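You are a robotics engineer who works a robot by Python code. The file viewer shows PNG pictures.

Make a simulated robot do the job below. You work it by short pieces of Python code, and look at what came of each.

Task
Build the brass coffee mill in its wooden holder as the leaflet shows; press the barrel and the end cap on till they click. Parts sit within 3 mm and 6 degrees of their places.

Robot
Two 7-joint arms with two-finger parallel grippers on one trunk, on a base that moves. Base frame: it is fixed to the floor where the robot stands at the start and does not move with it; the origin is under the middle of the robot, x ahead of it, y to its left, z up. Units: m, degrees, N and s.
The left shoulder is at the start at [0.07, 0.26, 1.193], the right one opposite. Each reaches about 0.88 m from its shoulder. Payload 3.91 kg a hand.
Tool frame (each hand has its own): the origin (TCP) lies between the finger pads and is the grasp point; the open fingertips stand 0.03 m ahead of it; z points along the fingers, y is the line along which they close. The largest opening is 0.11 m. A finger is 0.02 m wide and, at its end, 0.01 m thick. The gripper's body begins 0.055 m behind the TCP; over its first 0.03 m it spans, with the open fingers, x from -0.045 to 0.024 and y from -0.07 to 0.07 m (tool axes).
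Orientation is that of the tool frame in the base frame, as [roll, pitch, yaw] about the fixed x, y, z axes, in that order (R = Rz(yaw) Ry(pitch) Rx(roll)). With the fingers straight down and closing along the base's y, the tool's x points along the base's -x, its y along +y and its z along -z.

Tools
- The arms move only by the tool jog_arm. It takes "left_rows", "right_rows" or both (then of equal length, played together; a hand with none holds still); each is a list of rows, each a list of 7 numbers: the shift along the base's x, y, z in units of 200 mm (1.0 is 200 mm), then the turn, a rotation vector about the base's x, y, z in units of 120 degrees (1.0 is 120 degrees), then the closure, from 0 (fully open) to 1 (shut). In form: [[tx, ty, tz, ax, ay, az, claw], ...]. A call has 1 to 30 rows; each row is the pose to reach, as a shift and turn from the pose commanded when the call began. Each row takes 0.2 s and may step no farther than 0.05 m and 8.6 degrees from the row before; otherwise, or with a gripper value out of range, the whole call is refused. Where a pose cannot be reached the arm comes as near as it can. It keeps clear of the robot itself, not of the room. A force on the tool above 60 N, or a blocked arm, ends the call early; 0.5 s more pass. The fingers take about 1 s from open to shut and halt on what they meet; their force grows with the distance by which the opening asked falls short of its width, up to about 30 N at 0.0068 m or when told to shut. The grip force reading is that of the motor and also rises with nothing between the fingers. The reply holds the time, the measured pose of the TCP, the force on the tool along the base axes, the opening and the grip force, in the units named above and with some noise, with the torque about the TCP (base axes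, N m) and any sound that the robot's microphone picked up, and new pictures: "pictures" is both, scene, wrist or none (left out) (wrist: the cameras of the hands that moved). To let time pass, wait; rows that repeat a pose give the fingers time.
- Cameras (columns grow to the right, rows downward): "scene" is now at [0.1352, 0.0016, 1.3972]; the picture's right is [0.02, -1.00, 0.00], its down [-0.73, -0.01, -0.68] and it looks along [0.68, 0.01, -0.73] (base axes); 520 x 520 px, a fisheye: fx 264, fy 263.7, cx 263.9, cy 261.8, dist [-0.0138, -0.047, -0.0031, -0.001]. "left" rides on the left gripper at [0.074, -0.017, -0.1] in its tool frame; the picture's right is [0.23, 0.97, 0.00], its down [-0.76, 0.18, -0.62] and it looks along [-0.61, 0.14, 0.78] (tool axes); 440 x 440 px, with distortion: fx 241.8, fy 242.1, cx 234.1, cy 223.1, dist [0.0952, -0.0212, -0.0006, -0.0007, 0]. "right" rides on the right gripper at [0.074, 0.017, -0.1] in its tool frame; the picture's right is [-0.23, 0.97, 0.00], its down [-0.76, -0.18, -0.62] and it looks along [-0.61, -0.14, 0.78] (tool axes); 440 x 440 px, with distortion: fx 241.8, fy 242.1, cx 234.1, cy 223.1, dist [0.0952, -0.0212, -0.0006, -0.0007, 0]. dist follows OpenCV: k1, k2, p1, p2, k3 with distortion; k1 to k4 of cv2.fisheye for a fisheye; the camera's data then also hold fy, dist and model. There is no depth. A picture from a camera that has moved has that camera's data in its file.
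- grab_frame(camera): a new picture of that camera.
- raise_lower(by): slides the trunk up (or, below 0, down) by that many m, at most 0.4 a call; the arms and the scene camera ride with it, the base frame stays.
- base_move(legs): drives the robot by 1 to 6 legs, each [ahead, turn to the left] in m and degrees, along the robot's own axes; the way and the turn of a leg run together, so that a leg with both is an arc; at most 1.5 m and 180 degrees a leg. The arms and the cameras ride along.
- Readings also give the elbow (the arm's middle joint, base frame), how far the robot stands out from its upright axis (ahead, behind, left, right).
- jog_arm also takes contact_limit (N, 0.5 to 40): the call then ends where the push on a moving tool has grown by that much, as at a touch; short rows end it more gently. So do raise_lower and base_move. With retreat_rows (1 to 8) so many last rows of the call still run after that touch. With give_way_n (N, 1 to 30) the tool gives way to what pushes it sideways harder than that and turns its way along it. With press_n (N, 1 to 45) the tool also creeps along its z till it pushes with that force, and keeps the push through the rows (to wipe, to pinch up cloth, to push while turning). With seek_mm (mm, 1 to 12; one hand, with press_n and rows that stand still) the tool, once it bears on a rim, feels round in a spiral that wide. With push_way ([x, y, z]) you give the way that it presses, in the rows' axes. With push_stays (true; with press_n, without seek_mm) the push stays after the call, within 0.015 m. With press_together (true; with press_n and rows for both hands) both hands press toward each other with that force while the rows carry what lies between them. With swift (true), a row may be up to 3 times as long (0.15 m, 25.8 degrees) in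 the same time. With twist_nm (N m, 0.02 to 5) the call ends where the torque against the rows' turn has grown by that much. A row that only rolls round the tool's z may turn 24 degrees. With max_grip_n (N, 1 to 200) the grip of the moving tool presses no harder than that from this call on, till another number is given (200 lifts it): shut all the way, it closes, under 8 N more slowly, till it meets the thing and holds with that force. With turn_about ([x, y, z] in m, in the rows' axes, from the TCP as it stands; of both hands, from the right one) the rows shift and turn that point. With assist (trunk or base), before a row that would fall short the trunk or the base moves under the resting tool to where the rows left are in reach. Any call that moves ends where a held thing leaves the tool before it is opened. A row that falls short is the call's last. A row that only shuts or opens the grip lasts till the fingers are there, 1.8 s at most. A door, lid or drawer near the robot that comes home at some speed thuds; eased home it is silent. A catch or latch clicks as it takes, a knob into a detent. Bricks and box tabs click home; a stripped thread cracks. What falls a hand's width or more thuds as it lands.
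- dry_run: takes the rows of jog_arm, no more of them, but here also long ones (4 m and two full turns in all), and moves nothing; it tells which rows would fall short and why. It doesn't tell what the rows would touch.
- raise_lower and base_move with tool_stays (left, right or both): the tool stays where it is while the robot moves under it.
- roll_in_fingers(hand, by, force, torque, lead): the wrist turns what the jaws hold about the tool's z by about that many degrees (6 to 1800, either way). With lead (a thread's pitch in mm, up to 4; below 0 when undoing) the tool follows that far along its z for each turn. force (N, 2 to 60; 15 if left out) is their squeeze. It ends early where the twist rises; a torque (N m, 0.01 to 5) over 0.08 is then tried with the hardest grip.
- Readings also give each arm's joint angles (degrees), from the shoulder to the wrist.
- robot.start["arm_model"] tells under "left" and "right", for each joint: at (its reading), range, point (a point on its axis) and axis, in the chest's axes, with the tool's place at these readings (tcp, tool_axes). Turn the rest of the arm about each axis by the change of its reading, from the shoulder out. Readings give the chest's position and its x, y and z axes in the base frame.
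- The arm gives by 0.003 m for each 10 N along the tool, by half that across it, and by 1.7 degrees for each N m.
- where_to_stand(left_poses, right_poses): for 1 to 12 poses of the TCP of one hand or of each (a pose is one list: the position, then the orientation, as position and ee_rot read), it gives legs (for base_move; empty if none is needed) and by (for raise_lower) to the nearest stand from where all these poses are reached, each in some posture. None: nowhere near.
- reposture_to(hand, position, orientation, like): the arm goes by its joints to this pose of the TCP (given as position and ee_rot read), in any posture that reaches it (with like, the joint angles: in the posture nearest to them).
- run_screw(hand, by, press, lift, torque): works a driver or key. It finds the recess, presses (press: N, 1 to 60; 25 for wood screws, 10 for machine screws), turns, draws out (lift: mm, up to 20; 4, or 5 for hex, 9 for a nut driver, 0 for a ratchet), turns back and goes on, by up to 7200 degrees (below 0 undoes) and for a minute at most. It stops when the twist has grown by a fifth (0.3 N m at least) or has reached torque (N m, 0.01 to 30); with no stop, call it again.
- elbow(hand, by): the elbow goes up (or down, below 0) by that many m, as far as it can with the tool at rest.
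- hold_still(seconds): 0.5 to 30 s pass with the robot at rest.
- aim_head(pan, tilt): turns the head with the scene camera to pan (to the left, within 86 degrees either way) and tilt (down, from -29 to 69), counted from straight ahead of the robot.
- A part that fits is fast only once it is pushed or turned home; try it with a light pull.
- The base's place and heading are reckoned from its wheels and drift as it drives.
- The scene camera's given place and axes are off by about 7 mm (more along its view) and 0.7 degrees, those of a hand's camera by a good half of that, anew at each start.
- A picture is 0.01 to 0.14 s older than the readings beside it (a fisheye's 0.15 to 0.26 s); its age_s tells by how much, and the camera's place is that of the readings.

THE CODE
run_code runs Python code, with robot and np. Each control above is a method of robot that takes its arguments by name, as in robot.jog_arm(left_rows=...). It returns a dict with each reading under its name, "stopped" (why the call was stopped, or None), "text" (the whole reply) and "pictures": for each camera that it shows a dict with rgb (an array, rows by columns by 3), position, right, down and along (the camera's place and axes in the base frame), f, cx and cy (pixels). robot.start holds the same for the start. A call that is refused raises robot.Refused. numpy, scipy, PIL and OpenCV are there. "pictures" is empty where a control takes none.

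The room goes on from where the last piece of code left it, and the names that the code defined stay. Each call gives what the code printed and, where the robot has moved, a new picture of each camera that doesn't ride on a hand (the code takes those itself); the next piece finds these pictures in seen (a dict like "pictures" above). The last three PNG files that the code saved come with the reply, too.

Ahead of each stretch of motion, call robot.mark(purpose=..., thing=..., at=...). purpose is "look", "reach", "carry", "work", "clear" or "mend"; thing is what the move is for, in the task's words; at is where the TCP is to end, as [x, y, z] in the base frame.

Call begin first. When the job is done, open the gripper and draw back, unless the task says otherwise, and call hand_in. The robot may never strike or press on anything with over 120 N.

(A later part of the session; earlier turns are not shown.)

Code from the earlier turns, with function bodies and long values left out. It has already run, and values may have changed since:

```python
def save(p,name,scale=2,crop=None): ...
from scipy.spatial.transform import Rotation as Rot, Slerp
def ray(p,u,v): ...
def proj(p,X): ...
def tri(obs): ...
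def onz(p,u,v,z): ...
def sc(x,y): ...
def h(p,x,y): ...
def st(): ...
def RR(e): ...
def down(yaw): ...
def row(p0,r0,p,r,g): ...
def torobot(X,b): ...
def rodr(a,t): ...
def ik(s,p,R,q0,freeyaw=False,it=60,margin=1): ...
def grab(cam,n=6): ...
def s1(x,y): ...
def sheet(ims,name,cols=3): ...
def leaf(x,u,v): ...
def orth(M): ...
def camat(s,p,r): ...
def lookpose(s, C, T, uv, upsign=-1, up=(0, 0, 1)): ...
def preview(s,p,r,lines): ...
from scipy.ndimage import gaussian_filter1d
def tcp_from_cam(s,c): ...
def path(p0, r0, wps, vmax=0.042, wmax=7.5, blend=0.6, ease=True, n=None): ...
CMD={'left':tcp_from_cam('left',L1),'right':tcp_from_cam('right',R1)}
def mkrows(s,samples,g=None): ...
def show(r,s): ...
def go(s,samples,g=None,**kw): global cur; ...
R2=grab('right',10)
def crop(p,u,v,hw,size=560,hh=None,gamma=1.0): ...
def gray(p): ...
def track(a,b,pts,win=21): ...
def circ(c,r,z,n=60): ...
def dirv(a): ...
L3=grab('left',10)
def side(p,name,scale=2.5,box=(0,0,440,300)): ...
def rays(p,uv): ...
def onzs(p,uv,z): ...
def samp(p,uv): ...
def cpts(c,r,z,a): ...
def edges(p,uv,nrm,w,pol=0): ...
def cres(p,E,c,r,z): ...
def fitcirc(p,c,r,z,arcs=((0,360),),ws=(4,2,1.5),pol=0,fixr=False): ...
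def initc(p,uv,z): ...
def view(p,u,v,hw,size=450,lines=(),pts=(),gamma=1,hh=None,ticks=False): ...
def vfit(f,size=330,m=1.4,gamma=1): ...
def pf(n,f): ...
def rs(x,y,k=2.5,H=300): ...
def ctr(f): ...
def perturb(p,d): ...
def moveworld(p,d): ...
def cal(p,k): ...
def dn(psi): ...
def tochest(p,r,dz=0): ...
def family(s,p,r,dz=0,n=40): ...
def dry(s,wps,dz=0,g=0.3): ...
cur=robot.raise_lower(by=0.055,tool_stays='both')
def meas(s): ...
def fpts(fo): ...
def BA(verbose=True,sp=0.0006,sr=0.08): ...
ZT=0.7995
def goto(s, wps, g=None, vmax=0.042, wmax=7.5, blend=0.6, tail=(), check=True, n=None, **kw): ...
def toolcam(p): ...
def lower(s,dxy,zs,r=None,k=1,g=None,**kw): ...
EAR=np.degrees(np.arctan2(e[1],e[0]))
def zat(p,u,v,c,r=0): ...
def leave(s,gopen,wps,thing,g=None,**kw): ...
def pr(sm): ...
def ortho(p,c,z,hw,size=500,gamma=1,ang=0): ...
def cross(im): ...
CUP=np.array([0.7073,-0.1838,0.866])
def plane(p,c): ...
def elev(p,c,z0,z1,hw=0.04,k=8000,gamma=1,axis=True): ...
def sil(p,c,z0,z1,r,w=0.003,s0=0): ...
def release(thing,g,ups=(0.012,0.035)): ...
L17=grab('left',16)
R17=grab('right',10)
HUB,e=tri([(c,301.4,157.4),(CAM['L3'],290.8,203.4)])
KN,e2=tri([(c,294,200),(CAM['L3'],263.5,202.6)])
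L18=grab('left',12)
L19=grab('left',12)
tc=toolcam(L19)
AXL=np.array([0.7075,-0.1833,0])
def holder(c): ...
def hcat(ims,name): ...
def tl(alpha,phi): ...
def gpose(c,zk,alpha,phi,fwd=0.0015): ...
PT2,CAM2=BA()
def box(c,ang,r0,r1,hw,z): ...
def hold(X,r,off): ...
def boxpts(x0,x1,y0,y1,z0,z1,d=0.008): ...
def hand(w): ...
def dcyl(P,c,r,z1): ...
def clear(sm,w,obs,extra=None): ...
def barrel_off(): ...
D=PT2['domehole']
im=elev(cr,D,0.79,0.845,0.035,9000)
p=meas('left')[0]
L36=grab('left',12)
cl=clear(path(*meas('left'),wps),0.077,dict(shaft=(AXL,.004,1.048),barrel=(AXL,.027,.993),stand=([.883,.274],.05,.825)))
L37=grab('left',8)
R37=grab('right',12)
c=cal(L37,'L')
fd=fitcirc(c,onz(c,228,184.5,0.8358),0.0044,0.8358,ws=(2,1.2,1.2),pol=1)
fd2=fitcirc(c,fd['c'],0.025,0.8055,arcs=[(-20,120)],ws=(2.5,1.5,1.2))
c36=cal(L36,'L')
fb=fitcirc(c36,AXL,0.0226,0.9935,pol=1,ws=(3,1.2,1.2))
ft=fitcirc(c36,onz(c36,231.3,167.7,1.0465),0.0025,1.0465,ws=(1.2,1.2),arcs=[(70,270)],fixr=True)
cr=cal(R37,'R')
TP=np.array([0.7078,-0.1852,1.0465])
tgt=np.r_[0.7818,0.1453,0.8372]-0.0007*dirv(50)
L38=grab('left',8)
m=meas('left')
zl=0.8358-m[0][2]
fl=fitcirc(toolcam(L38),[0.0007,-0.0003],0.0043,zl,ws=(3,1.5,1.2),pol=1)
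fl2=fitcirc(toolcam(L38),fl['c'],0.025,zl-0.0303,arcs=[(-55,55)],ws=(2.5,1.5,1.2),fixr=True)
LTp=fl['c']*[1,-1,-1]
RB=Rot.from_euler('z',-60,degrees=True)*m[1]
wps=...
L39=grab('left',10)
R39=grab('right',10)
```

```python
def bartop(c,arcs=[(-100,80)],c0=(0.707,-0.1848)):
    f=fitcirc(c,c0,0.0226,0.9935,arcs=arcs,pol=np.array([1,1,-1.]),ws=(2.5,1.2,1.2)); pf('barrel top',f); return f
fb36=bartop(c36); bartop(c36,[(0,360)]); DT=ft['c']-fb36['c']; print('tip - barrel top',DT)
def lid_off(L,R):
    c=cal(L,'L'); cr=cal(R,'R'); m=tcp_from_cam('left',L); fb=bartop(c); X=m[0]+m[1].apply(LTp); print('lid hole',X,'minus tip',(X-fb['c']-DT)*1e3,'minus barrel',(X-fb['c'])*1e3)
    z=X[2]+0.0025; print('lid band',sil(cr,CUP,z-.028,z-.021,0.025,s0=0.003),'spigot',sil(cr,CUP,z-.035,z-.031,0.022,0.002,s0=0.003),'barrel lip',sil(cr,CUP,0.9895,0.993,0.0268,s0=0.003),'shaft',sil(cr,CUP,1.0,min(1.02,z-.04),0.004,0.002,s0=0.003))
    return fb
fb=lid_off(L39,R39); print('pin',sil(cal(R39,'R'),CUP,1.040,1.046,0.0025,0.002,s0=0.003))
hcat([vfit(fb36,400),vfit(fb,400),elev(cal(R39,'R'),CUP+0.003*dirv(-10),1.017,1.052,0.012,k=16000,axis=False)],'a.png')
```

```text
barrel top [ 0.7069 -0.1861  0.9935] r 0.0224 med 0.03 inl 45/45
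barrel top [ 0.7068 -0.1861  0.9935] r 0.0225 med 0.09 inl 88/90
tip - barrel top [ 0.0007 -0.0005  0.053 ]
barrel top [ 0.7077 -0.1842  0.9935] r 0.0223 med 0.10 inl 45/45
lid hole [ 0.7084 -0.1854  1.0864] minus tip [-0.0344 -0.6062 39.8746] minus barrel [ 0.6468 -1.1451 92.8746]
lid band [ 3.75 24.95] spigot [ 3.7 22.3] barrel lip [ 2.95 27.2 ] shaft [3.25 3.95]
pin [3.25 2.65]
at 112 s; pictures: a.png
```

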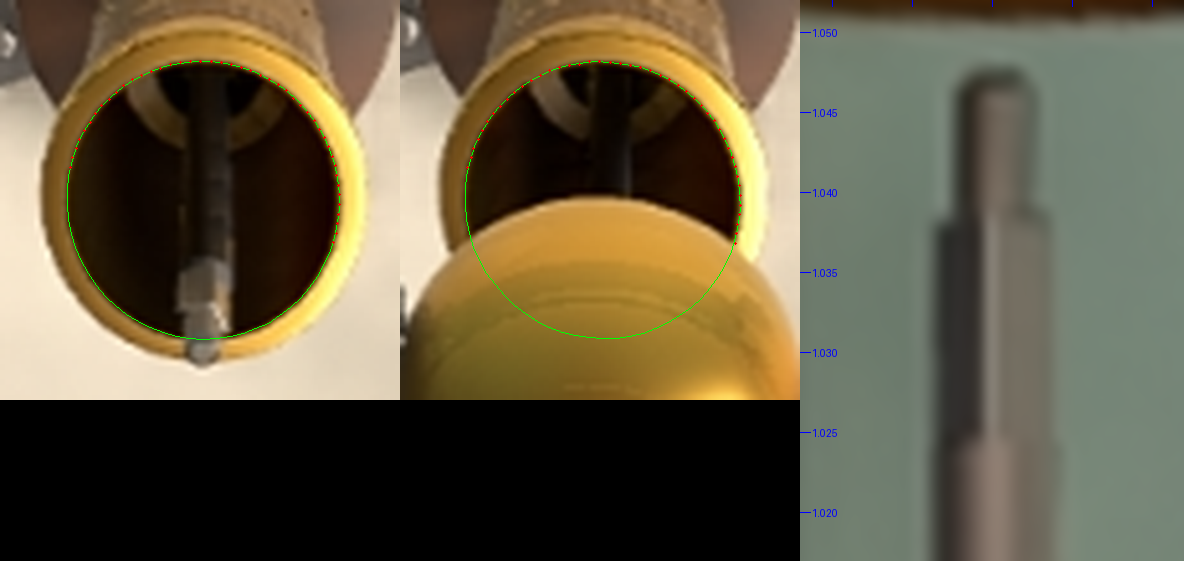

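```python
p=meas('left')[0]
lower('left',(-0.0004,0.0007),p[2]-np.r_[0.004,0.009,0.014,0.019,0.024,np.arange(0.027,0.0545,0.0027)],contact_limit=5)
L40=grab('left',10);R40=grab('right',10); fb=lid_off(L40,R40); hh=holder(cal(L40,'L'))
hcat([elev(cal(R40,'R'),CUP,0.96,1.09,k=5000),view(cal(L40,'L'),228,150,95,650,[circ(fb['c'],fb['r'],fb['c'][2])])],'a.png')
```

```text
t 115.9 stopped: None | pos [0.7065, -0.1873, 1.0346] rot [-179.8, -0.1, -9.7] F [-0.1, -0.1, -2.1] T [0.01, 0.03, 0.0] w 0.0494 gf 30.2 q [111.7, 7.4, -114.2, 97.1, -66.5, 18.7, 4.9]
    left joints allow a turn about the tool's z of : [190.0, -170.0]
    tcp(cam) [ 0.7058 -0.1856  1.0355] err mm [-1.2387 -1.5435  1.5191] deg [ 0.09  0.02 -0.07]
barrel top [ 0.706  -0.185   0.9935] r 0.0230 med 0.21 inl 28/35
lid hole [ 0.7068 -0.1862  1.0339] minus tip [  0.1104  -0.6704 -12.6075] minus barrel [ 0.7917 -1.2093 40.3925]
lid band [ 2.93 24.98] spigot [ 3.1  22.55] barrel lip [ 3.05 27.15] shaft [4.1  3.85]
holder [ 0.7063 -0.1836  0.838 ] r 0.0499 med 0.11 inl 46/49
at 116 s; pictures: scene, a.png
```

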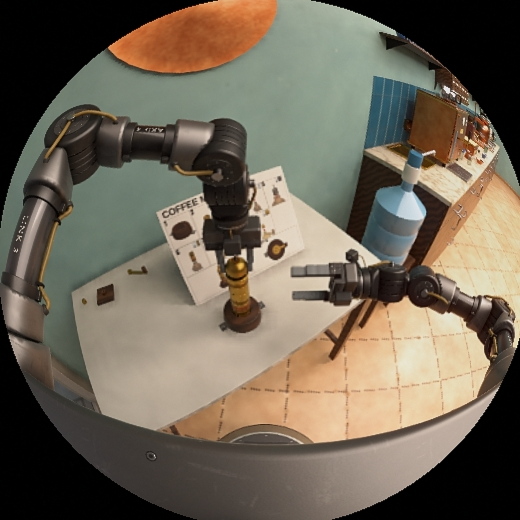

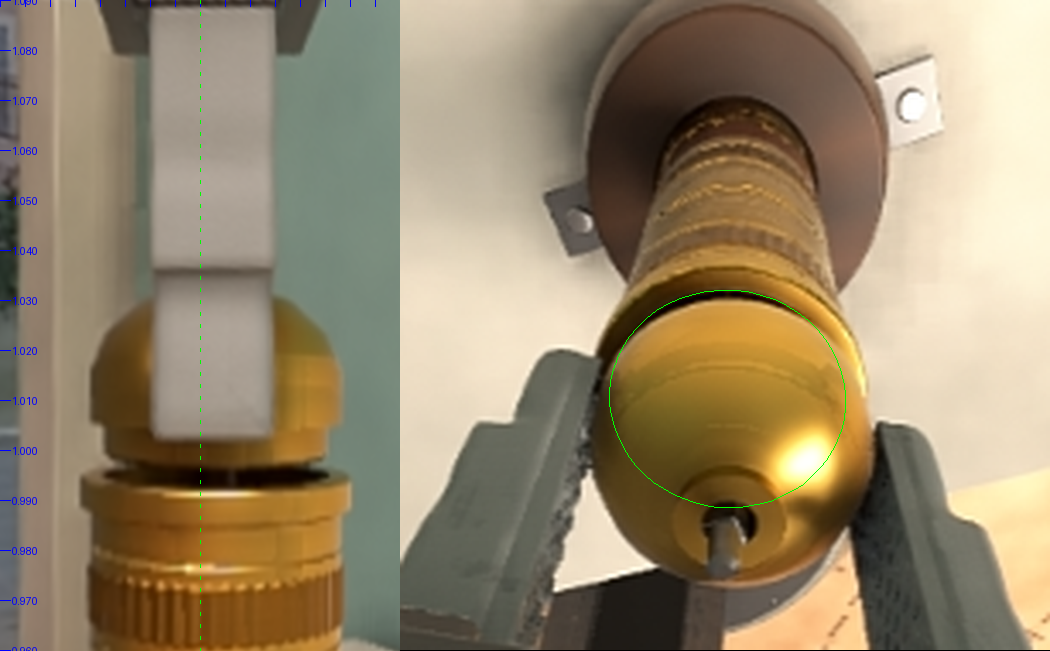

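```python
p=meas('left')[0]
lower('left',(0.0002,0.0011),p[2]-np.r_[0.0008,np.arange(0.002,0.017,0.0013)],contact_limit=6)
L41=grab('left',12);R41=grab('right',10)
hcat([elev(cal(R41,'R'),CUP,0.96,1.09,k=5000),view(cal(L41,'L'),228,190,55,650)],'a.png')
```

```text
t 118.7 stopped: stopped in row 11 (left hand): the force on the tool changed by as much as was asked; the commanded pose now lies on the row's line, as far along as the tool got | pos [0.7067, -0.1844, 1.025] rot [-179.9, -0.1, -9.7] F [0.2, 0.7, -2.4] T [-0.01, -0.03, -0.01] w 0.0494 gf 29.5 q [110.6, 7.6, -114.5, 97.1, -66.2, 17.6, 4.8]
    left joints allow a turn about the tool's z of : [190.0, -170.0]
    stopped in row 11 (left hand) : the force on the tool changed by as much as was asked; the commanded pose now lies on the row's line, as far along as the tool got
    tcp(cam) [ 0.7062 -0.1831  1.0262] err mm [0.1347 1.3652 6.9871] deg [-0.12 -0.02  0.09]
at 119 s; pictures: scene, a.png
```

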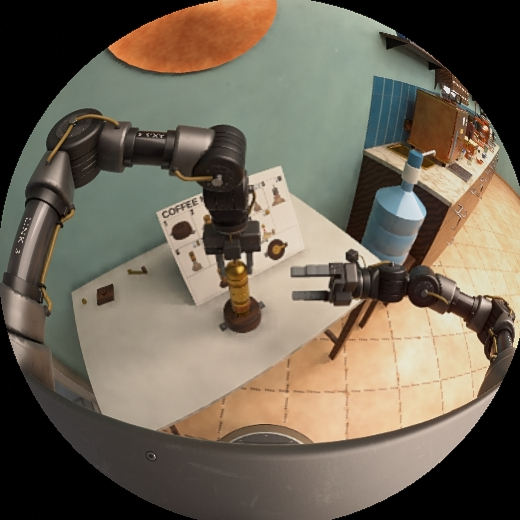

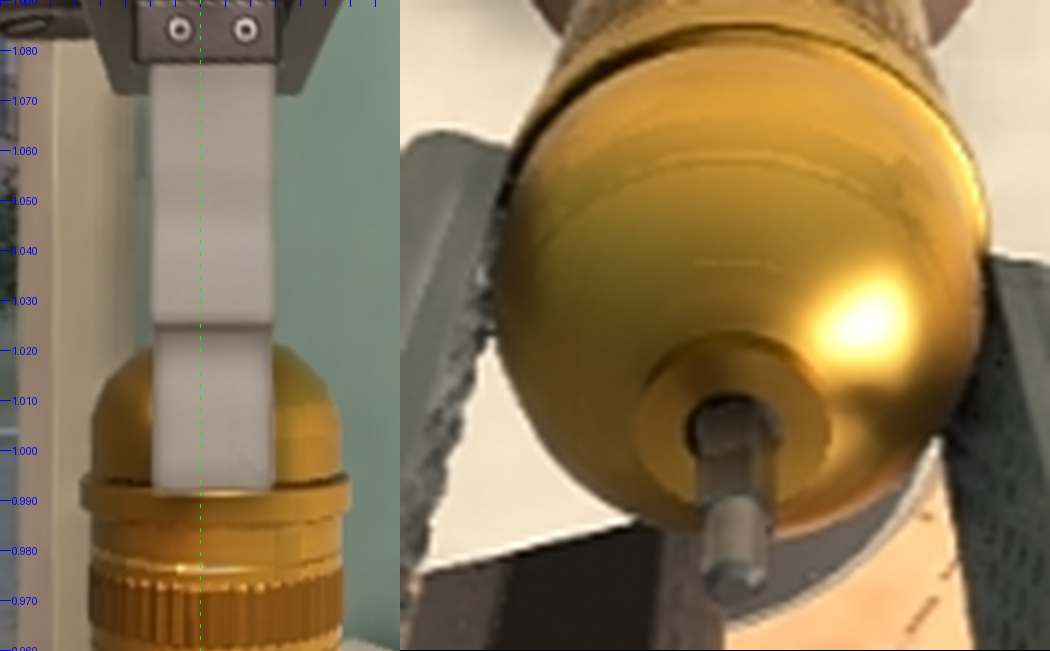

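```python
release('domed lid',0.38,ups=(0.015,0.042,0.062))
L42=grab('left',20);R42=grab('right',20)
CMD['left']=meas('left')
CAP,e=tri([(CAM2['L3'],398.6,155.8),(CAM2['R3'],282.3,48.7)]); print(CAP,e)
for dz in (-0.06,-0.09,-0.12):
    print(dz,dry('left',[([0.78,0.08,1.06],dn(45)),([HUB[0],HUB[1],0.87],dn(76)),([HUB[0],HUB[1],0.831],dn(76)),([HUB[0],HUB[1],0.87],dn(76)),([0.76,0.06,1.06],dn(95)),([*TP[:2],1.09],dn(110.5)),([*TP[:2],1.055],dn(110.5)),([*TP[:2],1.09],dn(110.5)),([*CAP[:2],.87],dn(70)),([*CAP[:2],.83],dn(70))],dz))
cr=cal(R42,'R'); c=cal(L42,'L')
hcat([elev(cr,CUP,0.98,1.055,0.03,k=8000),view(c,231,160,25,600,ticks=True)],'a.png')
```

```text
t 120.1 stopped: None | pos [0.7071, -0.1848, 1.0872] rot [-179.9, -0.2, -9.7] F [0.5, -0.5, -0.5] T [-0.03, 0.0, 0.0] w 0.0677 gf 0.1 q [116.7, 8.2, -111.3, 96.7, -69.9, 24.1, 3.7]
    left joints allow a turn about the tool's z of : [190.0, -170.0]
    tcp(cam) [ 0.7078 -0.1847  1.088 ] err mm [ 1.6177 -1.5115 -0.2209] deg [ 0.08 -0.01 -0.03]
[0.869  0.3698 0.8078] [array([ 0. , -0.1]), array([-0. , -0.1])]
-0.06 every row is in reach
-0.09 every row is in reach
-0.12 every row is in reach
at 120 s; pictures: scene, a.png
```

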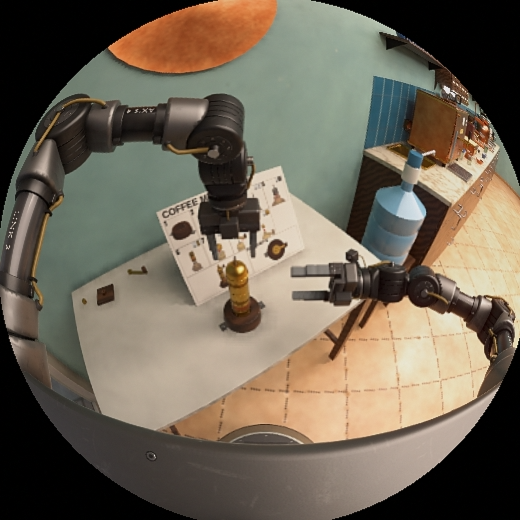

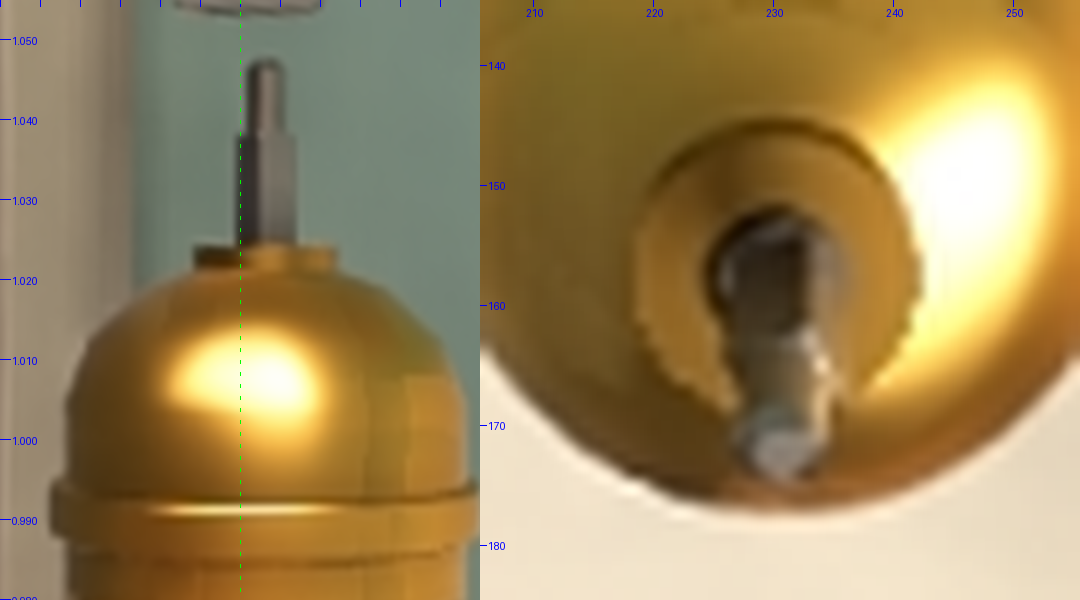

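```python
def prof(p,c,z0,z1,s0,s1):
    e,d=plane(p,c); s=np.arange(s0,s1,0.00005); Sg,Zg=np.meshgrid(s,np.linspace(z0,z1,25)); X=np.r_[c[0],c[1],0]+Sg.ravel()[:,None]*e+Zg.ravel()[:,None]*np.array([0,0,1.])
    v=samp(p,proj(p,X).reshape(*Sg.shape,2)).mean(0); g=np.linalg.norm(gaussian_filter1d(v,4,axis=0,order=1,mode='nearest'),axis=1)
    return [(round(s[i]*1e3,2),round(g[i],1)) for i in range(1,len(s)-1) if g[i]>g[i-1] and g[i]>=g[i+1] and g[i]>0.25*g.max()]
print('key',prof(cr,CUP,1.027,1.036,-0.003,0.010),'pin',prof(cr,CUP,1.040,1.045,-0.003,0.010),plane(cr,CUP+0.003*dirv(-10)))
fb=fitcirc(c,TP,0.009,1.0238,arcs=[(-150,130)],ws=(2,1.2,1.2)); pf('boss',fb); hh=holder(c)
hcat([vfit(fb,450),cross(ortho(c,fb['c'],1.0375,0.007,450,ang=EAR,gamma=.7)),cross(ortho(c,fb['c'],1.024,0.007,450,ang=EAR,gamma=.7))],'b.png')
robot.mark(purpose='reach',thing='crank',at=[HUB[0],HUB[1],0.831])
cur=robot.raise_lower(by=-0.08,tool_stays='both'); show(cur,'left'); show(cur,'right')
wps=[([0.75,-0.0,1.08],dn(30)),([0.89,0.16,0.99],dn(70)),([HUB[0]-0.003,HUB[1],0.895],dn(76)),([HUB[0],HUB[1],0.862],dn(76))]
cl=clear(path(*meas('left'),wps),0.06,dict(shaft=(TP,.004,1.048),barrel=(AXL,.027,1.024),stand=([.883,.274],.05,.825))); print(cl); assert min(cl.values())>0.008
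goto('left',wps,g=lambda i:0.38 if i<2 else 0.66)
L43=grab('left',16); R43=grab('right',10); save(L43,'l.png')
```

```text
key [(np.float64(-0.6), np.float64(5.4)), (np.float64(2.3), np.float64(4.3)), (np.float64(7.1), np.float64(2.3))] pin [(np.float64(0.75), np.float64(6.4)), (np.float64(2.45), np.float64(4.7)), (np.float64(4.1), np.float64(1.9)), (np.float64(5.65), np.float64(2.4))] (array([ 0.9823, -0.1873,  0.    ]), array([0.1873, 0.9823, 0.    ]))
boss [ 0.7099 -0.1847  1.0238] r 0.0088 med 0.15 inl 63/70
holder [ 0.7089 -0.1837  0.838 ] r 0.0500 med 0.11 inl 45/49
t 121.8 stopped: None | pos [0.7066, -0.1845, 1.0861] rot [-179.9, -0.2, -9.7] F [0.1, -0.7, -0.5] T [0.02, 0.0, 0.01] w 0.0677 gf 0.0 q [125.3, 7.7, -110.0, 92.7, -73.7, 34.0, -0.3]
t 121.8 stopped: None | pos [0.6223, -0.3206, 1.0115] rot [-95.8, -13.2, -17.2] F [-0.3, -0.4, -0.6] T [0.02, 0.01, -0.03] w 0.1098 gf 0.0 q [57.3, 50.0, -67.8, 117.3, -19.8, 19.2, -36.5]
{'shaft': 0.008, 'barrel': 0.032, 'stand': 0.035, 'leaflet': 0.05, 'table': 0.032, 'right': 0.087}
Traceback (most recent call last):
  File "code73", line 12, in <module>
    cl=clear(path(*meas('left'),wps),0.06,dict(shaft=(TP,.004,1.048),barrel=(AXL,.027,1.024),stand=([.883,.274],.05,.825))); print(cl); assert min(cl.values())>0.008
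                                                                                                                                               ^^^^^^^^^^^^^^^^^^^^^^
AssertionError
at 122 s; pictures: scene, b.png
```

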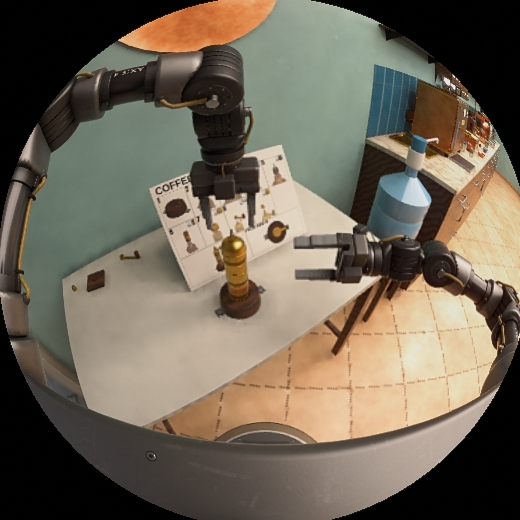

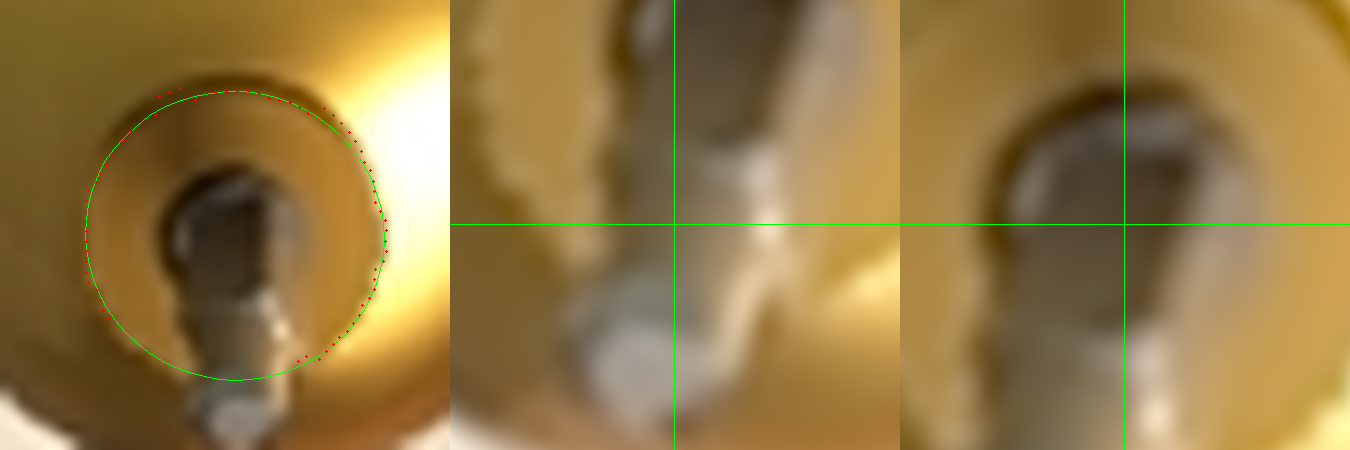

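```python
DB=fb['c']-hh['c']
wps[0]=([0.745,-0.03,1.105],dn(25))
cl=clear(path(*meas('left'),wps),0.06,dict(shaft=(TP,.004,1.048),barrel=(AXL,.027,1.024),stand=([.883,.274],.05,.825))); print(cl); assert min(cl.values())>0.008
goto('left',wps,g=lambda i:0.38 if i<2 else 0.66)
L43=grab('left',16); R43=grab('right',10); save(L43,'l.png')
```

```text
{'shaft': 0.014, 'barrel': 0.036, 'stand': 0.035, 'leaflet': 0.046, 'table': 0.033, 'right': 0.089}
t 125.4 stopped: None | pos [0.9639, 0.1779, 0.8594] rot [180.0, 0.2, 75.8] F [-0.6, 0.5, -0.3] T [0.03, 0.0, 0.04] w 0.0372 gf 0.1 q [91.8, 22.8, -144.0, 25.9, -61.3, 47.3, 16.6]
    left joints allow a turn about the tool's z of : [190.0, -160.0]
    tcp(cam) [0.9648 0.1782 0.8604] err mm [-1.8959 -1.483  -1.5902] deg [-0.24 -0.2  -0.26]
at 125 s; pictures: scene, l.png
```

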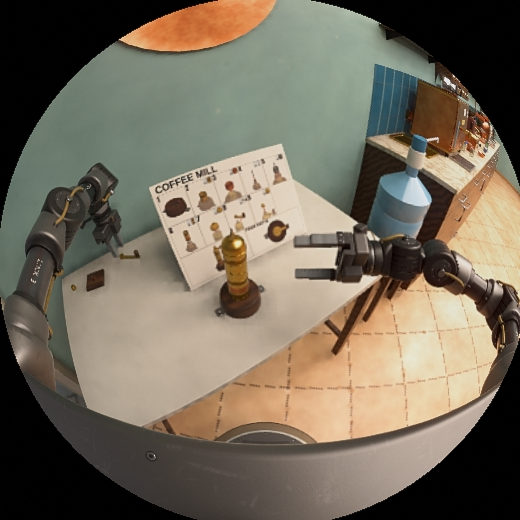

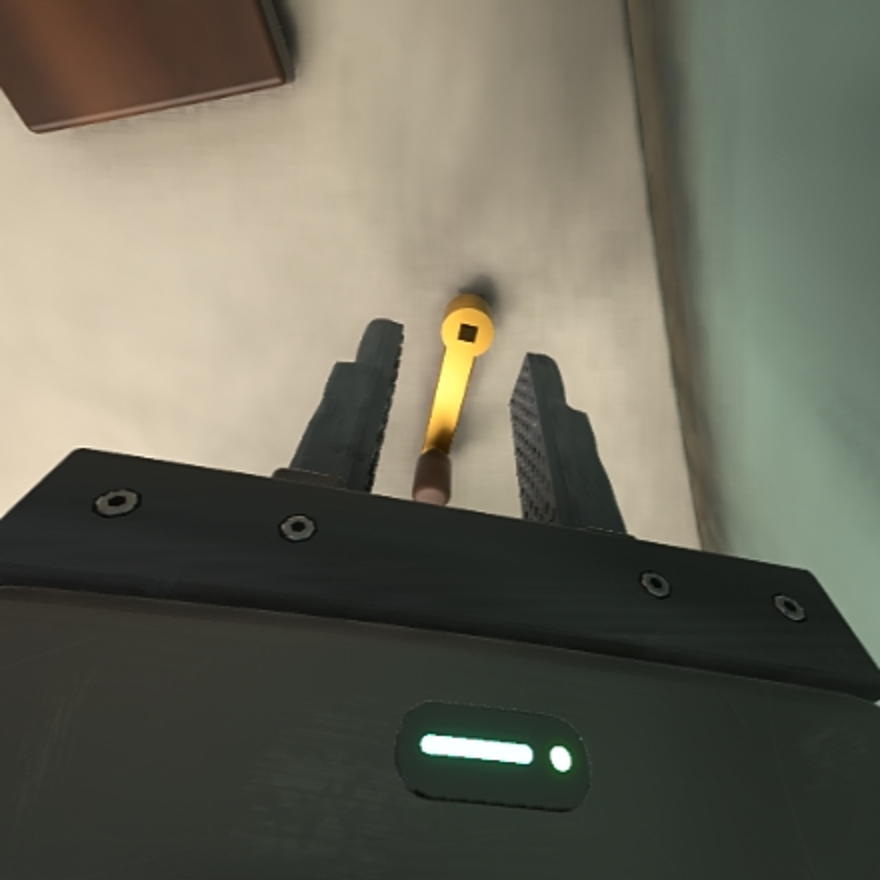

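```python
c=cal(L43,'L'); c19=cal(L19,'L'); c18=cal(L18,'L')
ims=[view(c,230,168,25,440,ticks=True),view(c,218,230,25,440,ticks=True),view(c18,*proj(c18,(HUB+KN)/2)[0],42,440,ticks=True),view(CAM2['L3'],277,200,22,440,ticks=True,gamma=.7),view(R2,202,170,20,440),view(R2,292,192,22,440)]
sheet(ims,'a.png')
```

```text
at 125 s; pictures: a.png
```

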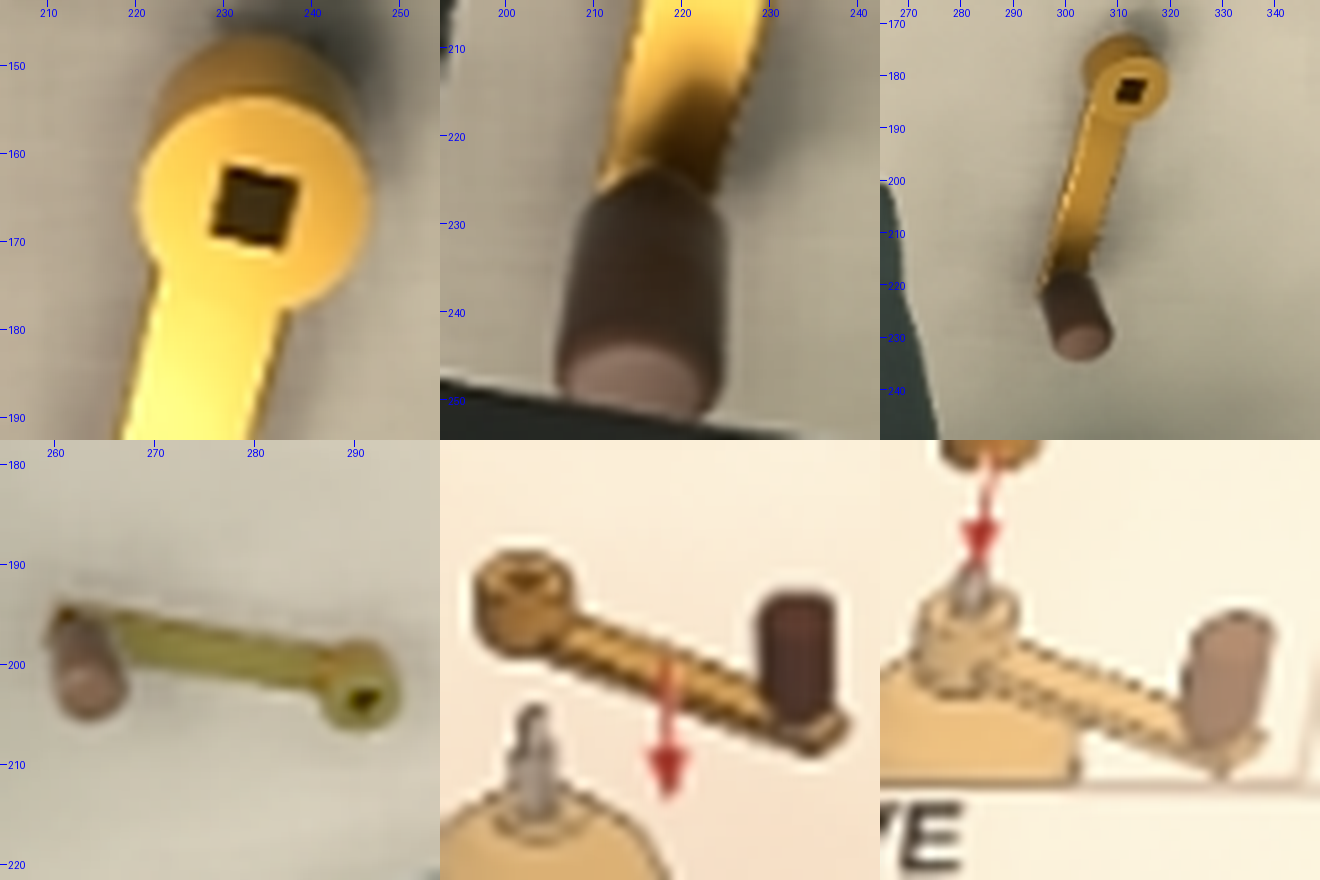

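```python
cL3=cal(L3,'L'); c17=cal(L17,'L')
HT,e=tri([(c,233.6,166.1),(c18,312.4,182.8),(c17,301.4,157.4),(cL3,290.8,203.4)]); print(HT,e)
KT_,e=tri([(c,214.6,248.8),(c18,302.8,231),(cL3,263.4,202.6)]); print(KT_,e)
ZH=0.8115
fh=fitcirc(c,onz(c,233.6,166.1,ZH),0.009,ZH,arcs=[(-55,205)],ws=(2,1.2,1.2)); pf('hub top',fh)
fbo=fitcirc(c,fh['c'],fh['r'],ZT,arcs=[(5,135)],ws=(2,1.2,1.2),fixr=True); pf('hub bottom',fbo)
sq=onzs(c,[(230,161.2),(239,162.8),(237.1,171),(228.3,169.5)],ZH); print(sq.mean(0),[(round(np.linalg.norm(sq[i]-sq[i-1])*1e3,1),round(np.degrees(np.arctan2(*(sq[i]-sq[i-1])[1::-1])),1)) for i in range(4)])
def crank(top,R,hh=0.012,a0=0.003,a1=0.007,L=0.065,kh=0.022,w=0.0055):
    ls=[circ([0,0],.009,0),circ([0,0],.009,-hh),box([0,0],0,.007,L+.006,w,-hh+a1),box([0,0],0,.007,L+.006,w,-hh+a0),circ([L,0],.006,-hh+a1+kh),circ([L,0],.006,-hh+a1)]
    return [top+R.apply(l) for l in ls]
for sg in (-1,1):
    P=np.array([fh['c']+dirv(-104)*s+sg*0.0055*dirv(-14)+[0,0,-0.005-0.04*s] for s in np.linspace(.014,.045,20)]); u=proj(c,P); t=u[-1]-u[0];t/=np.linalg.norm(t)
    E=edges(c,u,np.tile([t[1],-t[0]],(20,1)),3); X=np.array([onz(c,*q,z) for q,z in zip(E,P[:,2])]); a=(X-fh['c'])@dirv(-104); b_=(X-fh['c'])@dirv(-14); k=np.polyfit(a,b_,1); print(sg,np.degrees(k[0]),k[1]*1e3,b_.mean()*1e3)
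ims=[]
for tilt in (0,4):
    R=RR([0,tilt,-104])
    for cc,uv,hw in ((c,(233.6,166.1),55),(c18,(312.4,182.8),36),(cL3,(290.8,203.4),20)):
        top=onz(cc,*uv,ZH); ims.append(view(cc,*proj(cc,top+0.033*dirv(-104))[0],hw,460,crank(top,R),gamma=.8))
sheet(ims,'a.png')
```

```text
[0.9675 0.1796 0.809 ] [array([-0.5, -0.3]), array([-0.3,  0.3]), array([ 0.5, -0.2]), array([-0.1,  0. ])]
[0.9514 0.1168 0.8263] [array([-0.2, -0.6]), array([0.1, 0.3]), array([-0.,  0.])]
hub top [0.9677 0.1804 0.8115] r 0.0090 med 0.10 inl 65/65
hub bottom [0.9677 0.1803 0.7995] r 0.0090 med 0.10 inl 30/33
[0.9679 0.1805 0.8115] [(np.float64(6.2), np.float64(77.4)), (np.float64(6.2), np.float64(-11.4)), (np.float64(6.1), np.float64(-102.6)), (np.float64(6.2), np.float64(168.7))]
-1 0.043967933672727465 -5.6927864162738775 -5.670152295121759
1 0.0840681664532867 4.793733553471464 4.836937133524461
at 125 s; pictures: a.png
```

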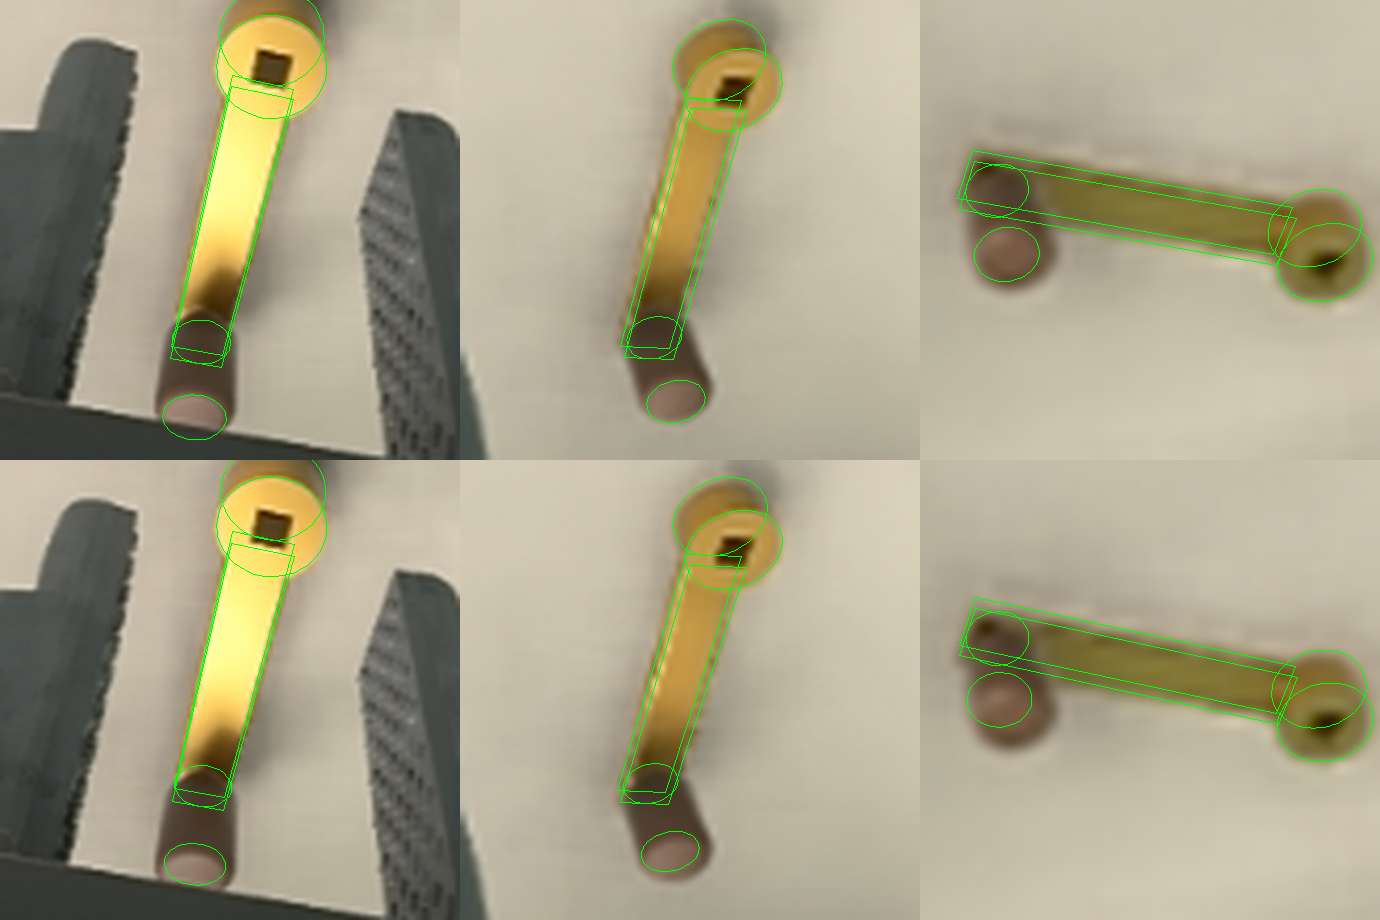

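```python
tgt=np.r_[fh['c'][:2],0.831]-0.0012*dirv(76)
robot.mark(purpose='reach',thing='crank',at=list(tgt))
goto('left',[(tgt,dn(76))],vmax=0.012,tail=[1.0])
L44=grab('left',12); m=meas('left'); zl=ZH-m[0][2]; tc=toolcam(L44)
fl=fitcirc(tc,[0.0012,-0.0004],0.009,zl,arcs=[(-60,60),(120,140),(220,240)],ws=(3,1.5,1.2)); pf('in hand',fl)
hcat([vfit(fl,500,2),view(tc,228,205,60,500)],'a.png')
```

```text
Traceback (most recent call last):
  File "code77", line 4, in <module>
    goto('left',[(tgt,dn(76))],vmax=0.012,tail=[1.0])
    ~~~~^^^^^^^^^^^^^^^^^^^^^^^^^^^^^^^^^^^^^^^^^^^^^
  File "code27", line 10, in goto
    if not txt.startswith('every'): raise Exception(txt)
                                    ^^^^^^^^^^^^^^^^^^^^
Exception: left hand would fall short: row 4, 5 (row 4: joint 3 at its end (1 is at the shoulder); short by 0.004 m and 0.0 degrees; another posture of the arm reaches the last pose; with assist the robot looks for a place from which the rows are in reach)
at 125 s; pictures: scene
```

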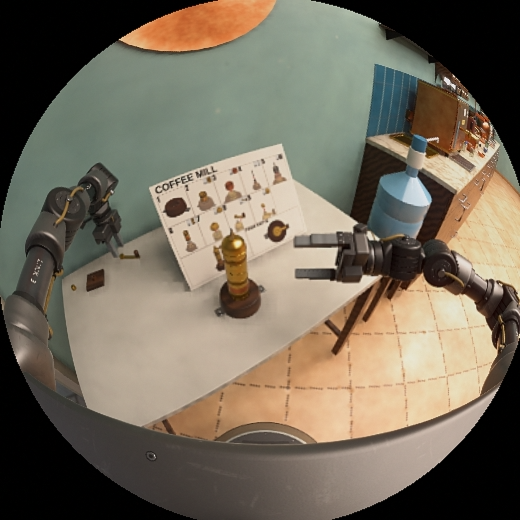

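```python
CMD['left']=meas('left'); t_=dry('left',[(tgt,dn(76))],-0.024); print(t_); assert t_.startswith('every')
cur=robot.raise_lower(by=-0.024,tool_stays='right'); show(cur,'left')
L44=grab('left',12); c=cal(L44,'L'); f=fitcirc(c,fh['c'],0.009,ZH,arcs=[(-55,205)],ws=(3,1.5,1.2)); pf('hub',f); print(meas('left')[0])
assert f['rms']<0.2 and np.linalg.norm(f['c']-fh['c'])<0.003
tgt=np.r_[f['c'][:2],0.831]-0.0012*dirv(76)
goto('left',[(tgt,dn(76))],vmax=0.012,tail=[1.0])
L45=grab('left',12); m=meas('left'); zl=ZH-m[0][2]; tc=toolcam(L45)
fl=fitcirc(tc,[0.0012,-0.0004],0.009,zl,arcs=[(-60,60),(120,140),(220,240)],ws=(3,1.5,1.2)); pf('in hand',fl)
hcat([vfit(f,450,2),vfit(fl,450,2),view(tc,228,205,60,450)],'a.png')
```

```text
every row is in reach
t 126.5 stopped: None | pos [0.9654, 0.1768, 0.8367] rot [179.9, 0.2, 75.7] F [-0.7, 1.0, 0.1] T [0.0, -0.04, 0.05] w 0.0372 gf 0.1 q [91.7, 22.6, -143.9, 25.4, -61.5, 47.4, 16.1]
hub [0.9686 0.1797 0.8115] r 0.0090 med 0.10 inl 65/65
[0.9663 0.1771 0.8375]
t 128.6 stopped: None | pos [0.9669, 0.1802, 0.8292] rot [179.9, 0.2, 75.7] F [0.2, 0.0, 1.3] T [-0.01, 0.01, 0.03] w 0.017 gf 30.4 q [90.6, 22.2, -146.0, 24.0, -59.5, 49.5, 17.4]
    left joints allow a turn about the tool's z of : [0.0, 0.0]
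    tcp(cam) [0.9664 0.1804 0.8305] err mm [-1.8769  1.8273 -0.4575] deg [-0.19 -0.15 -0.27]
in hand [ 0.0009 -0.0004 -0.019 ] r 0.0090 med 0.10 inl 40/40
at 129 s; pictures: scene, a.png
```

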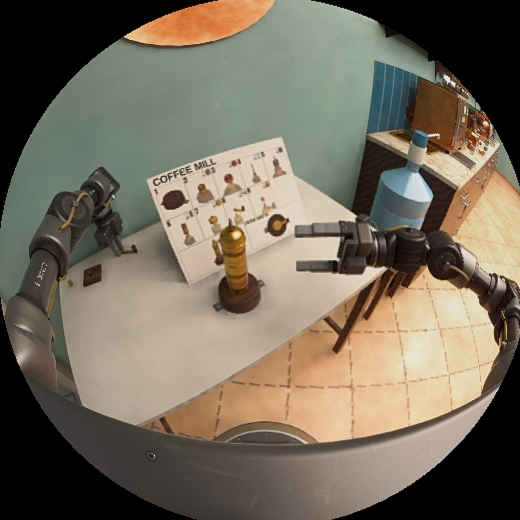

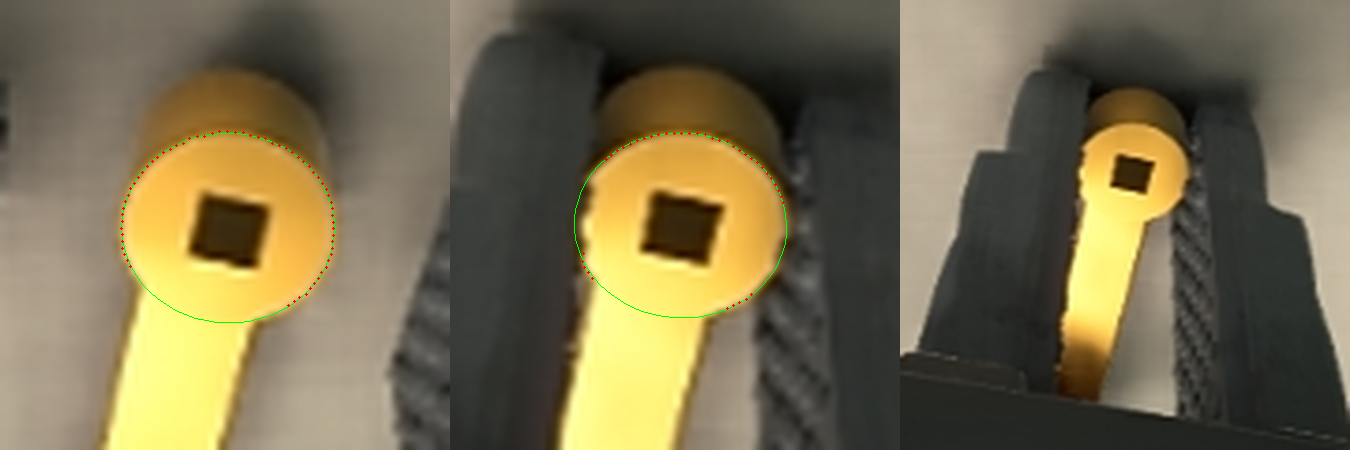

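```python
def armdir(c,top,ang):
    out=[]
    for sg in (-1,1):
        P=np.array([top+dirv(ang)*s+sg*0.0055*dirv(ang+90)+[0,0,-0.008] for s in np.linspace(.016,.045,20)]); u=proj(c,P); t=u[-1]-u[0];t/=np.linalg.norm(t)
        E=edges(c,u,np.tile([t[1],-t[0]],(20,1)),3); X=onzs(c,E,P[0,2]); a=(X-top)@dirv(ang); b_=(X-top)@dirv(ang+90); k=np.polyfit(a,b_,1); out.append((round(np.degrees(k[0]),2),round(b_.mean()*1e3,2)))
    return out
print(armdir(tc,fl['c'],180))
HTp=fl['c']*[1,-1,-1]; HBp=HTp+[0,0,0.012]; RB=Rot.from_euler('z',EAR+104,degrees=True)*m[1]
TP=np.array([0.7078,-0.1847,1.0467])
wps=[(m[0]+[-0.004,0,0.04],m[1]),([0.86,0.17,1.01],dn(82)),([0.745,0.02,1.105],dn(97)),hold([TP[0],TP[1]+0.005,1.068],RB,HBp),hold([*TP[:2],1.054],RB,HBp)]
cl=clear(path(*meas('left'),wps)[:-1],0.017,dict(barrel=(AXL,.027,1.024),stand=([.883,.274],.05,.825)),extra=boxpts(-.075,.01,-.009,.009,0,.031)); print(cl); assert min(cl.values())>0.008
robot.mark(purpose='carry',thing='crank',at=list(hold([*TP[:2],1.024],RB,HBp)[0]))
goto('left',wps,vmax=0.028)
L46=grab('left',12);R46=grab('right',12); tc=toolcam(L46); f=fitcirc(tc,fl['c'],0.009,zl,arcs=[(-60,60),(120,140),(220,240)],ws=(1.5,1.2)); pf('in hand',f); print(armdir(tc,f['c'],180))
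hcat([elev(cal(R46,'R'),CUP+0.01*dirv(-10),1.0,1.10,0.055,k=6500,axis=False),view(L46,228,170,65,650)],'a.png')
```

```text
[(np.float64(3.03), np.float64(-5.2)), (np.float64(0.59), np.float64(5.34))]
{'barrel': 0.036, 'stand': 0.048, 'leaflet': 0.075, 'table': 0.02, 'right': 0.084}
t 134.0 stopped: None | pos [0.71, -0.187, 1.0852] rot [180.0, -0.2, 110.6] F [1.0, 0.7, 0.0] T [0.01, 0.01, -0.03] w 0.017 gf 29.9 q [129.7, 6.1, -114.7, 90.8, -69.9, 39.3, 119.3]
    left joints allow a turn about the tool's z of : [310.0, -50.0]
    tcp(cam) [ 0.7095 -0.1853  1.0853] err mm [1.9175 0.3433 0.2912] deg [0.08 0.3  0.4 ]
in hand [ 0.001  -0.0005 -0.019 ] r 0.0088 med 0.13 inl 37/40
[(np.float64(4.69), np.float64(-5.49)), (np.float64(0.3), np.float64(5.83))]
at 134 s; pictures: scene, a.png
```

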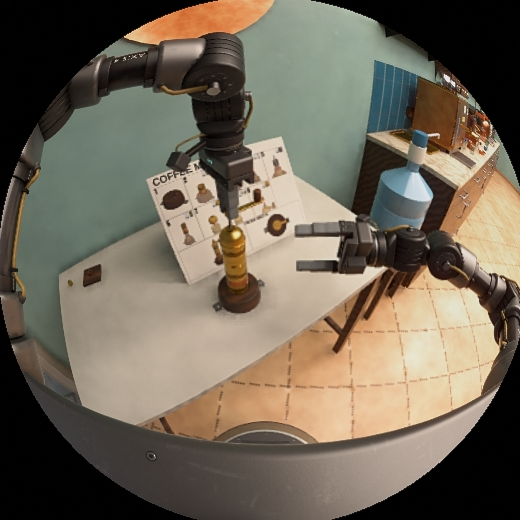

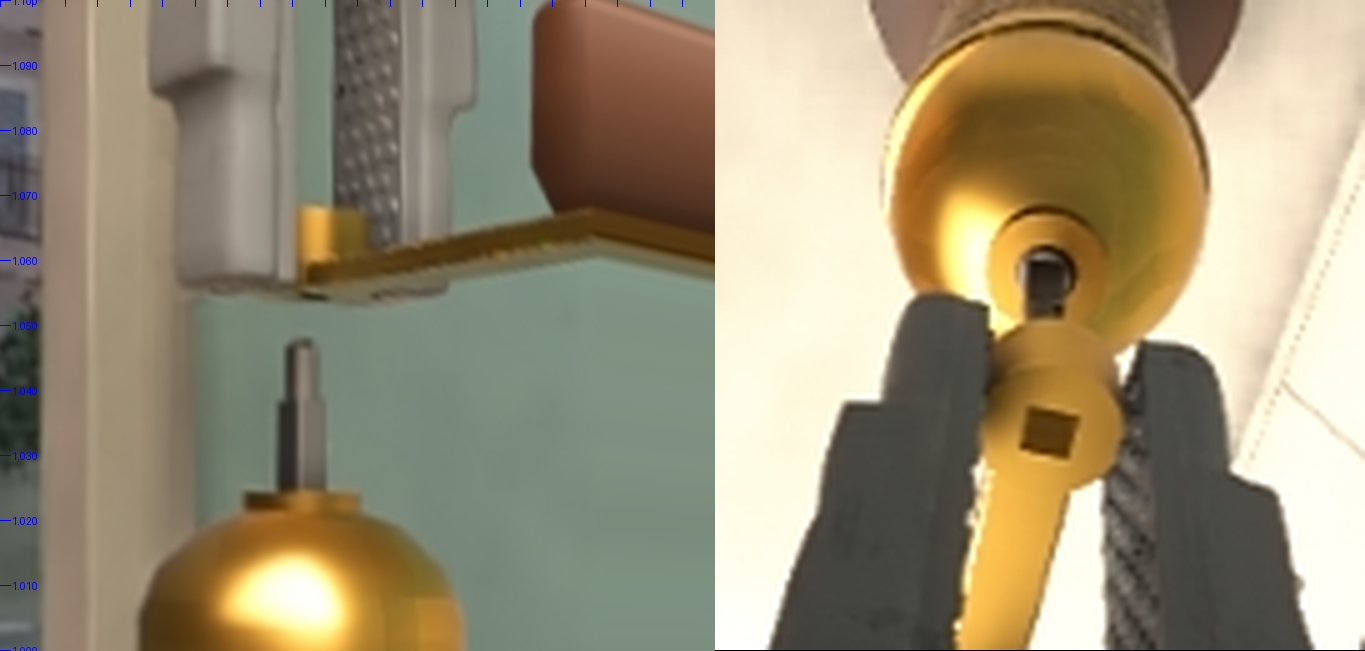

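```python
def zprof(p,c,s0,s1,z0,z1):
    e,d=plane(p,c); z=np.arange(z0,z1,0.00005); Zg,Sg=np.meshgrid(z,np.linspace(s0,s1,15)); X=np.r_[c[0],c[1],0]+Sg.ravel()[:,None]*e+Zg.ravel()[:,None]*np.array([0,0,1.])
    v=samp(p,proj(p,X).reshape(*Sg.shape,2)).mean(0); g=np.linalg.norm(gaussian_filter1d(v,4,axis=0,order=1,mode='nearest'),axis=1)
    return [(float(round(z[i],4)),float(round(g[i],1))) for i in range(1,len(z)-1) if g[i]>g[i-1] and g[i]>=g[i+1] and g[i]>0.3*g.max()]
fmt=lambda l:[(float(a),float(b)) for a,b in l]
A0=CUP+0.003*dirv(-10)
cr=cal(R46,'R'); c=cal(L46,'L'); m=tcp_from_cam('left',L46)
print('pin',fmt(prof(cr,A0,1.040,1.045,-0.006,0.006)),'key',fmt(prof(cr,A0,1.027,1.036,-0.006,0.006)),'hub',fmt(prof(cr,A0,1.063,1.067,-0.004,0.016)),'fingers',fmt(prof(cr,A0,1.070,1.078,-0.025,0.03)))
print('z hub top',zprof(cr,A0,0.0095,0.0105,1.064,1.072),'boss',zprof(cr,A0,0.006,0.008,1.022,1.028),'tip',zprof(cr,A0,-0.0005,0.001,1.044,1.058),cr['position'])
Xh=m[0]+m[1].apply(HTp); fb=fitcirc(c,onz(c,229.3,159.3,1.0238),0.0088,1.0238,arcs=[(0,220)],ws=(1.5,1.2,1.2)); pf('boss',fb); fo=fitcirc(c,fb['c'],0.0044,1.0238,arcs=[(10,210)],ws=(1.2,1.2),pol=np.array([1,.5,-1.])); pf('lid hole',fo); print('hub top',Xh)
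hcat([elev(cr,A0,1.018,1.072,0.02,k=10000),vfit(fb,400,1.5),cross(ortho(c,fb['c'],1.0238,0.008,400,ang=EAR-90,gamma=.7))],'a.png')
```

```text
pin [(-4.2, 6.3), (-2.5, 5.5), (-0.6, 2.1), (1.25, 2.2)] key [(-5.35, 5.4), (-2.25, 6.7), (-1.2, 2.0), (2.15, 2.9)] hub [(-2.55, 2.9), (-1.45, 2.9), (2.55, 3.8), (7.95, 1.3), (8.95, 1.0), (10.75, 1.5), (11.95, 1.7), (13.7, 3.8), (14.65, 1.6)] fingers [(-6.2, 2.2), (-4.8, 1.9), (3.05, 6.8), (13.65, 6.2), (14.5, 2.5), (16.65, 2.3)]
z hub top [(1.0656, 0.8), (1.0674, 2.3), (1.0701, 1.4), (1.0713, 1.4)] boss [(1.0241, 1.8)] tip [(1.0538, 7.5), (1.0549, 7.0), (1.056, 4.8)] [ 0.6609 -0.4386  1.0244]
boss [ 0.7079 -0.1843  1.0238] r 0.0089 med 0.12 inl 51/55
lid hole [ 0.7079 -0.1843  1.0238] r 0.0045 med 0.09 inl 50/50
hub top [ 0.7096 -0.1843  1.0663]
at 134 s; pictures: a.png
```

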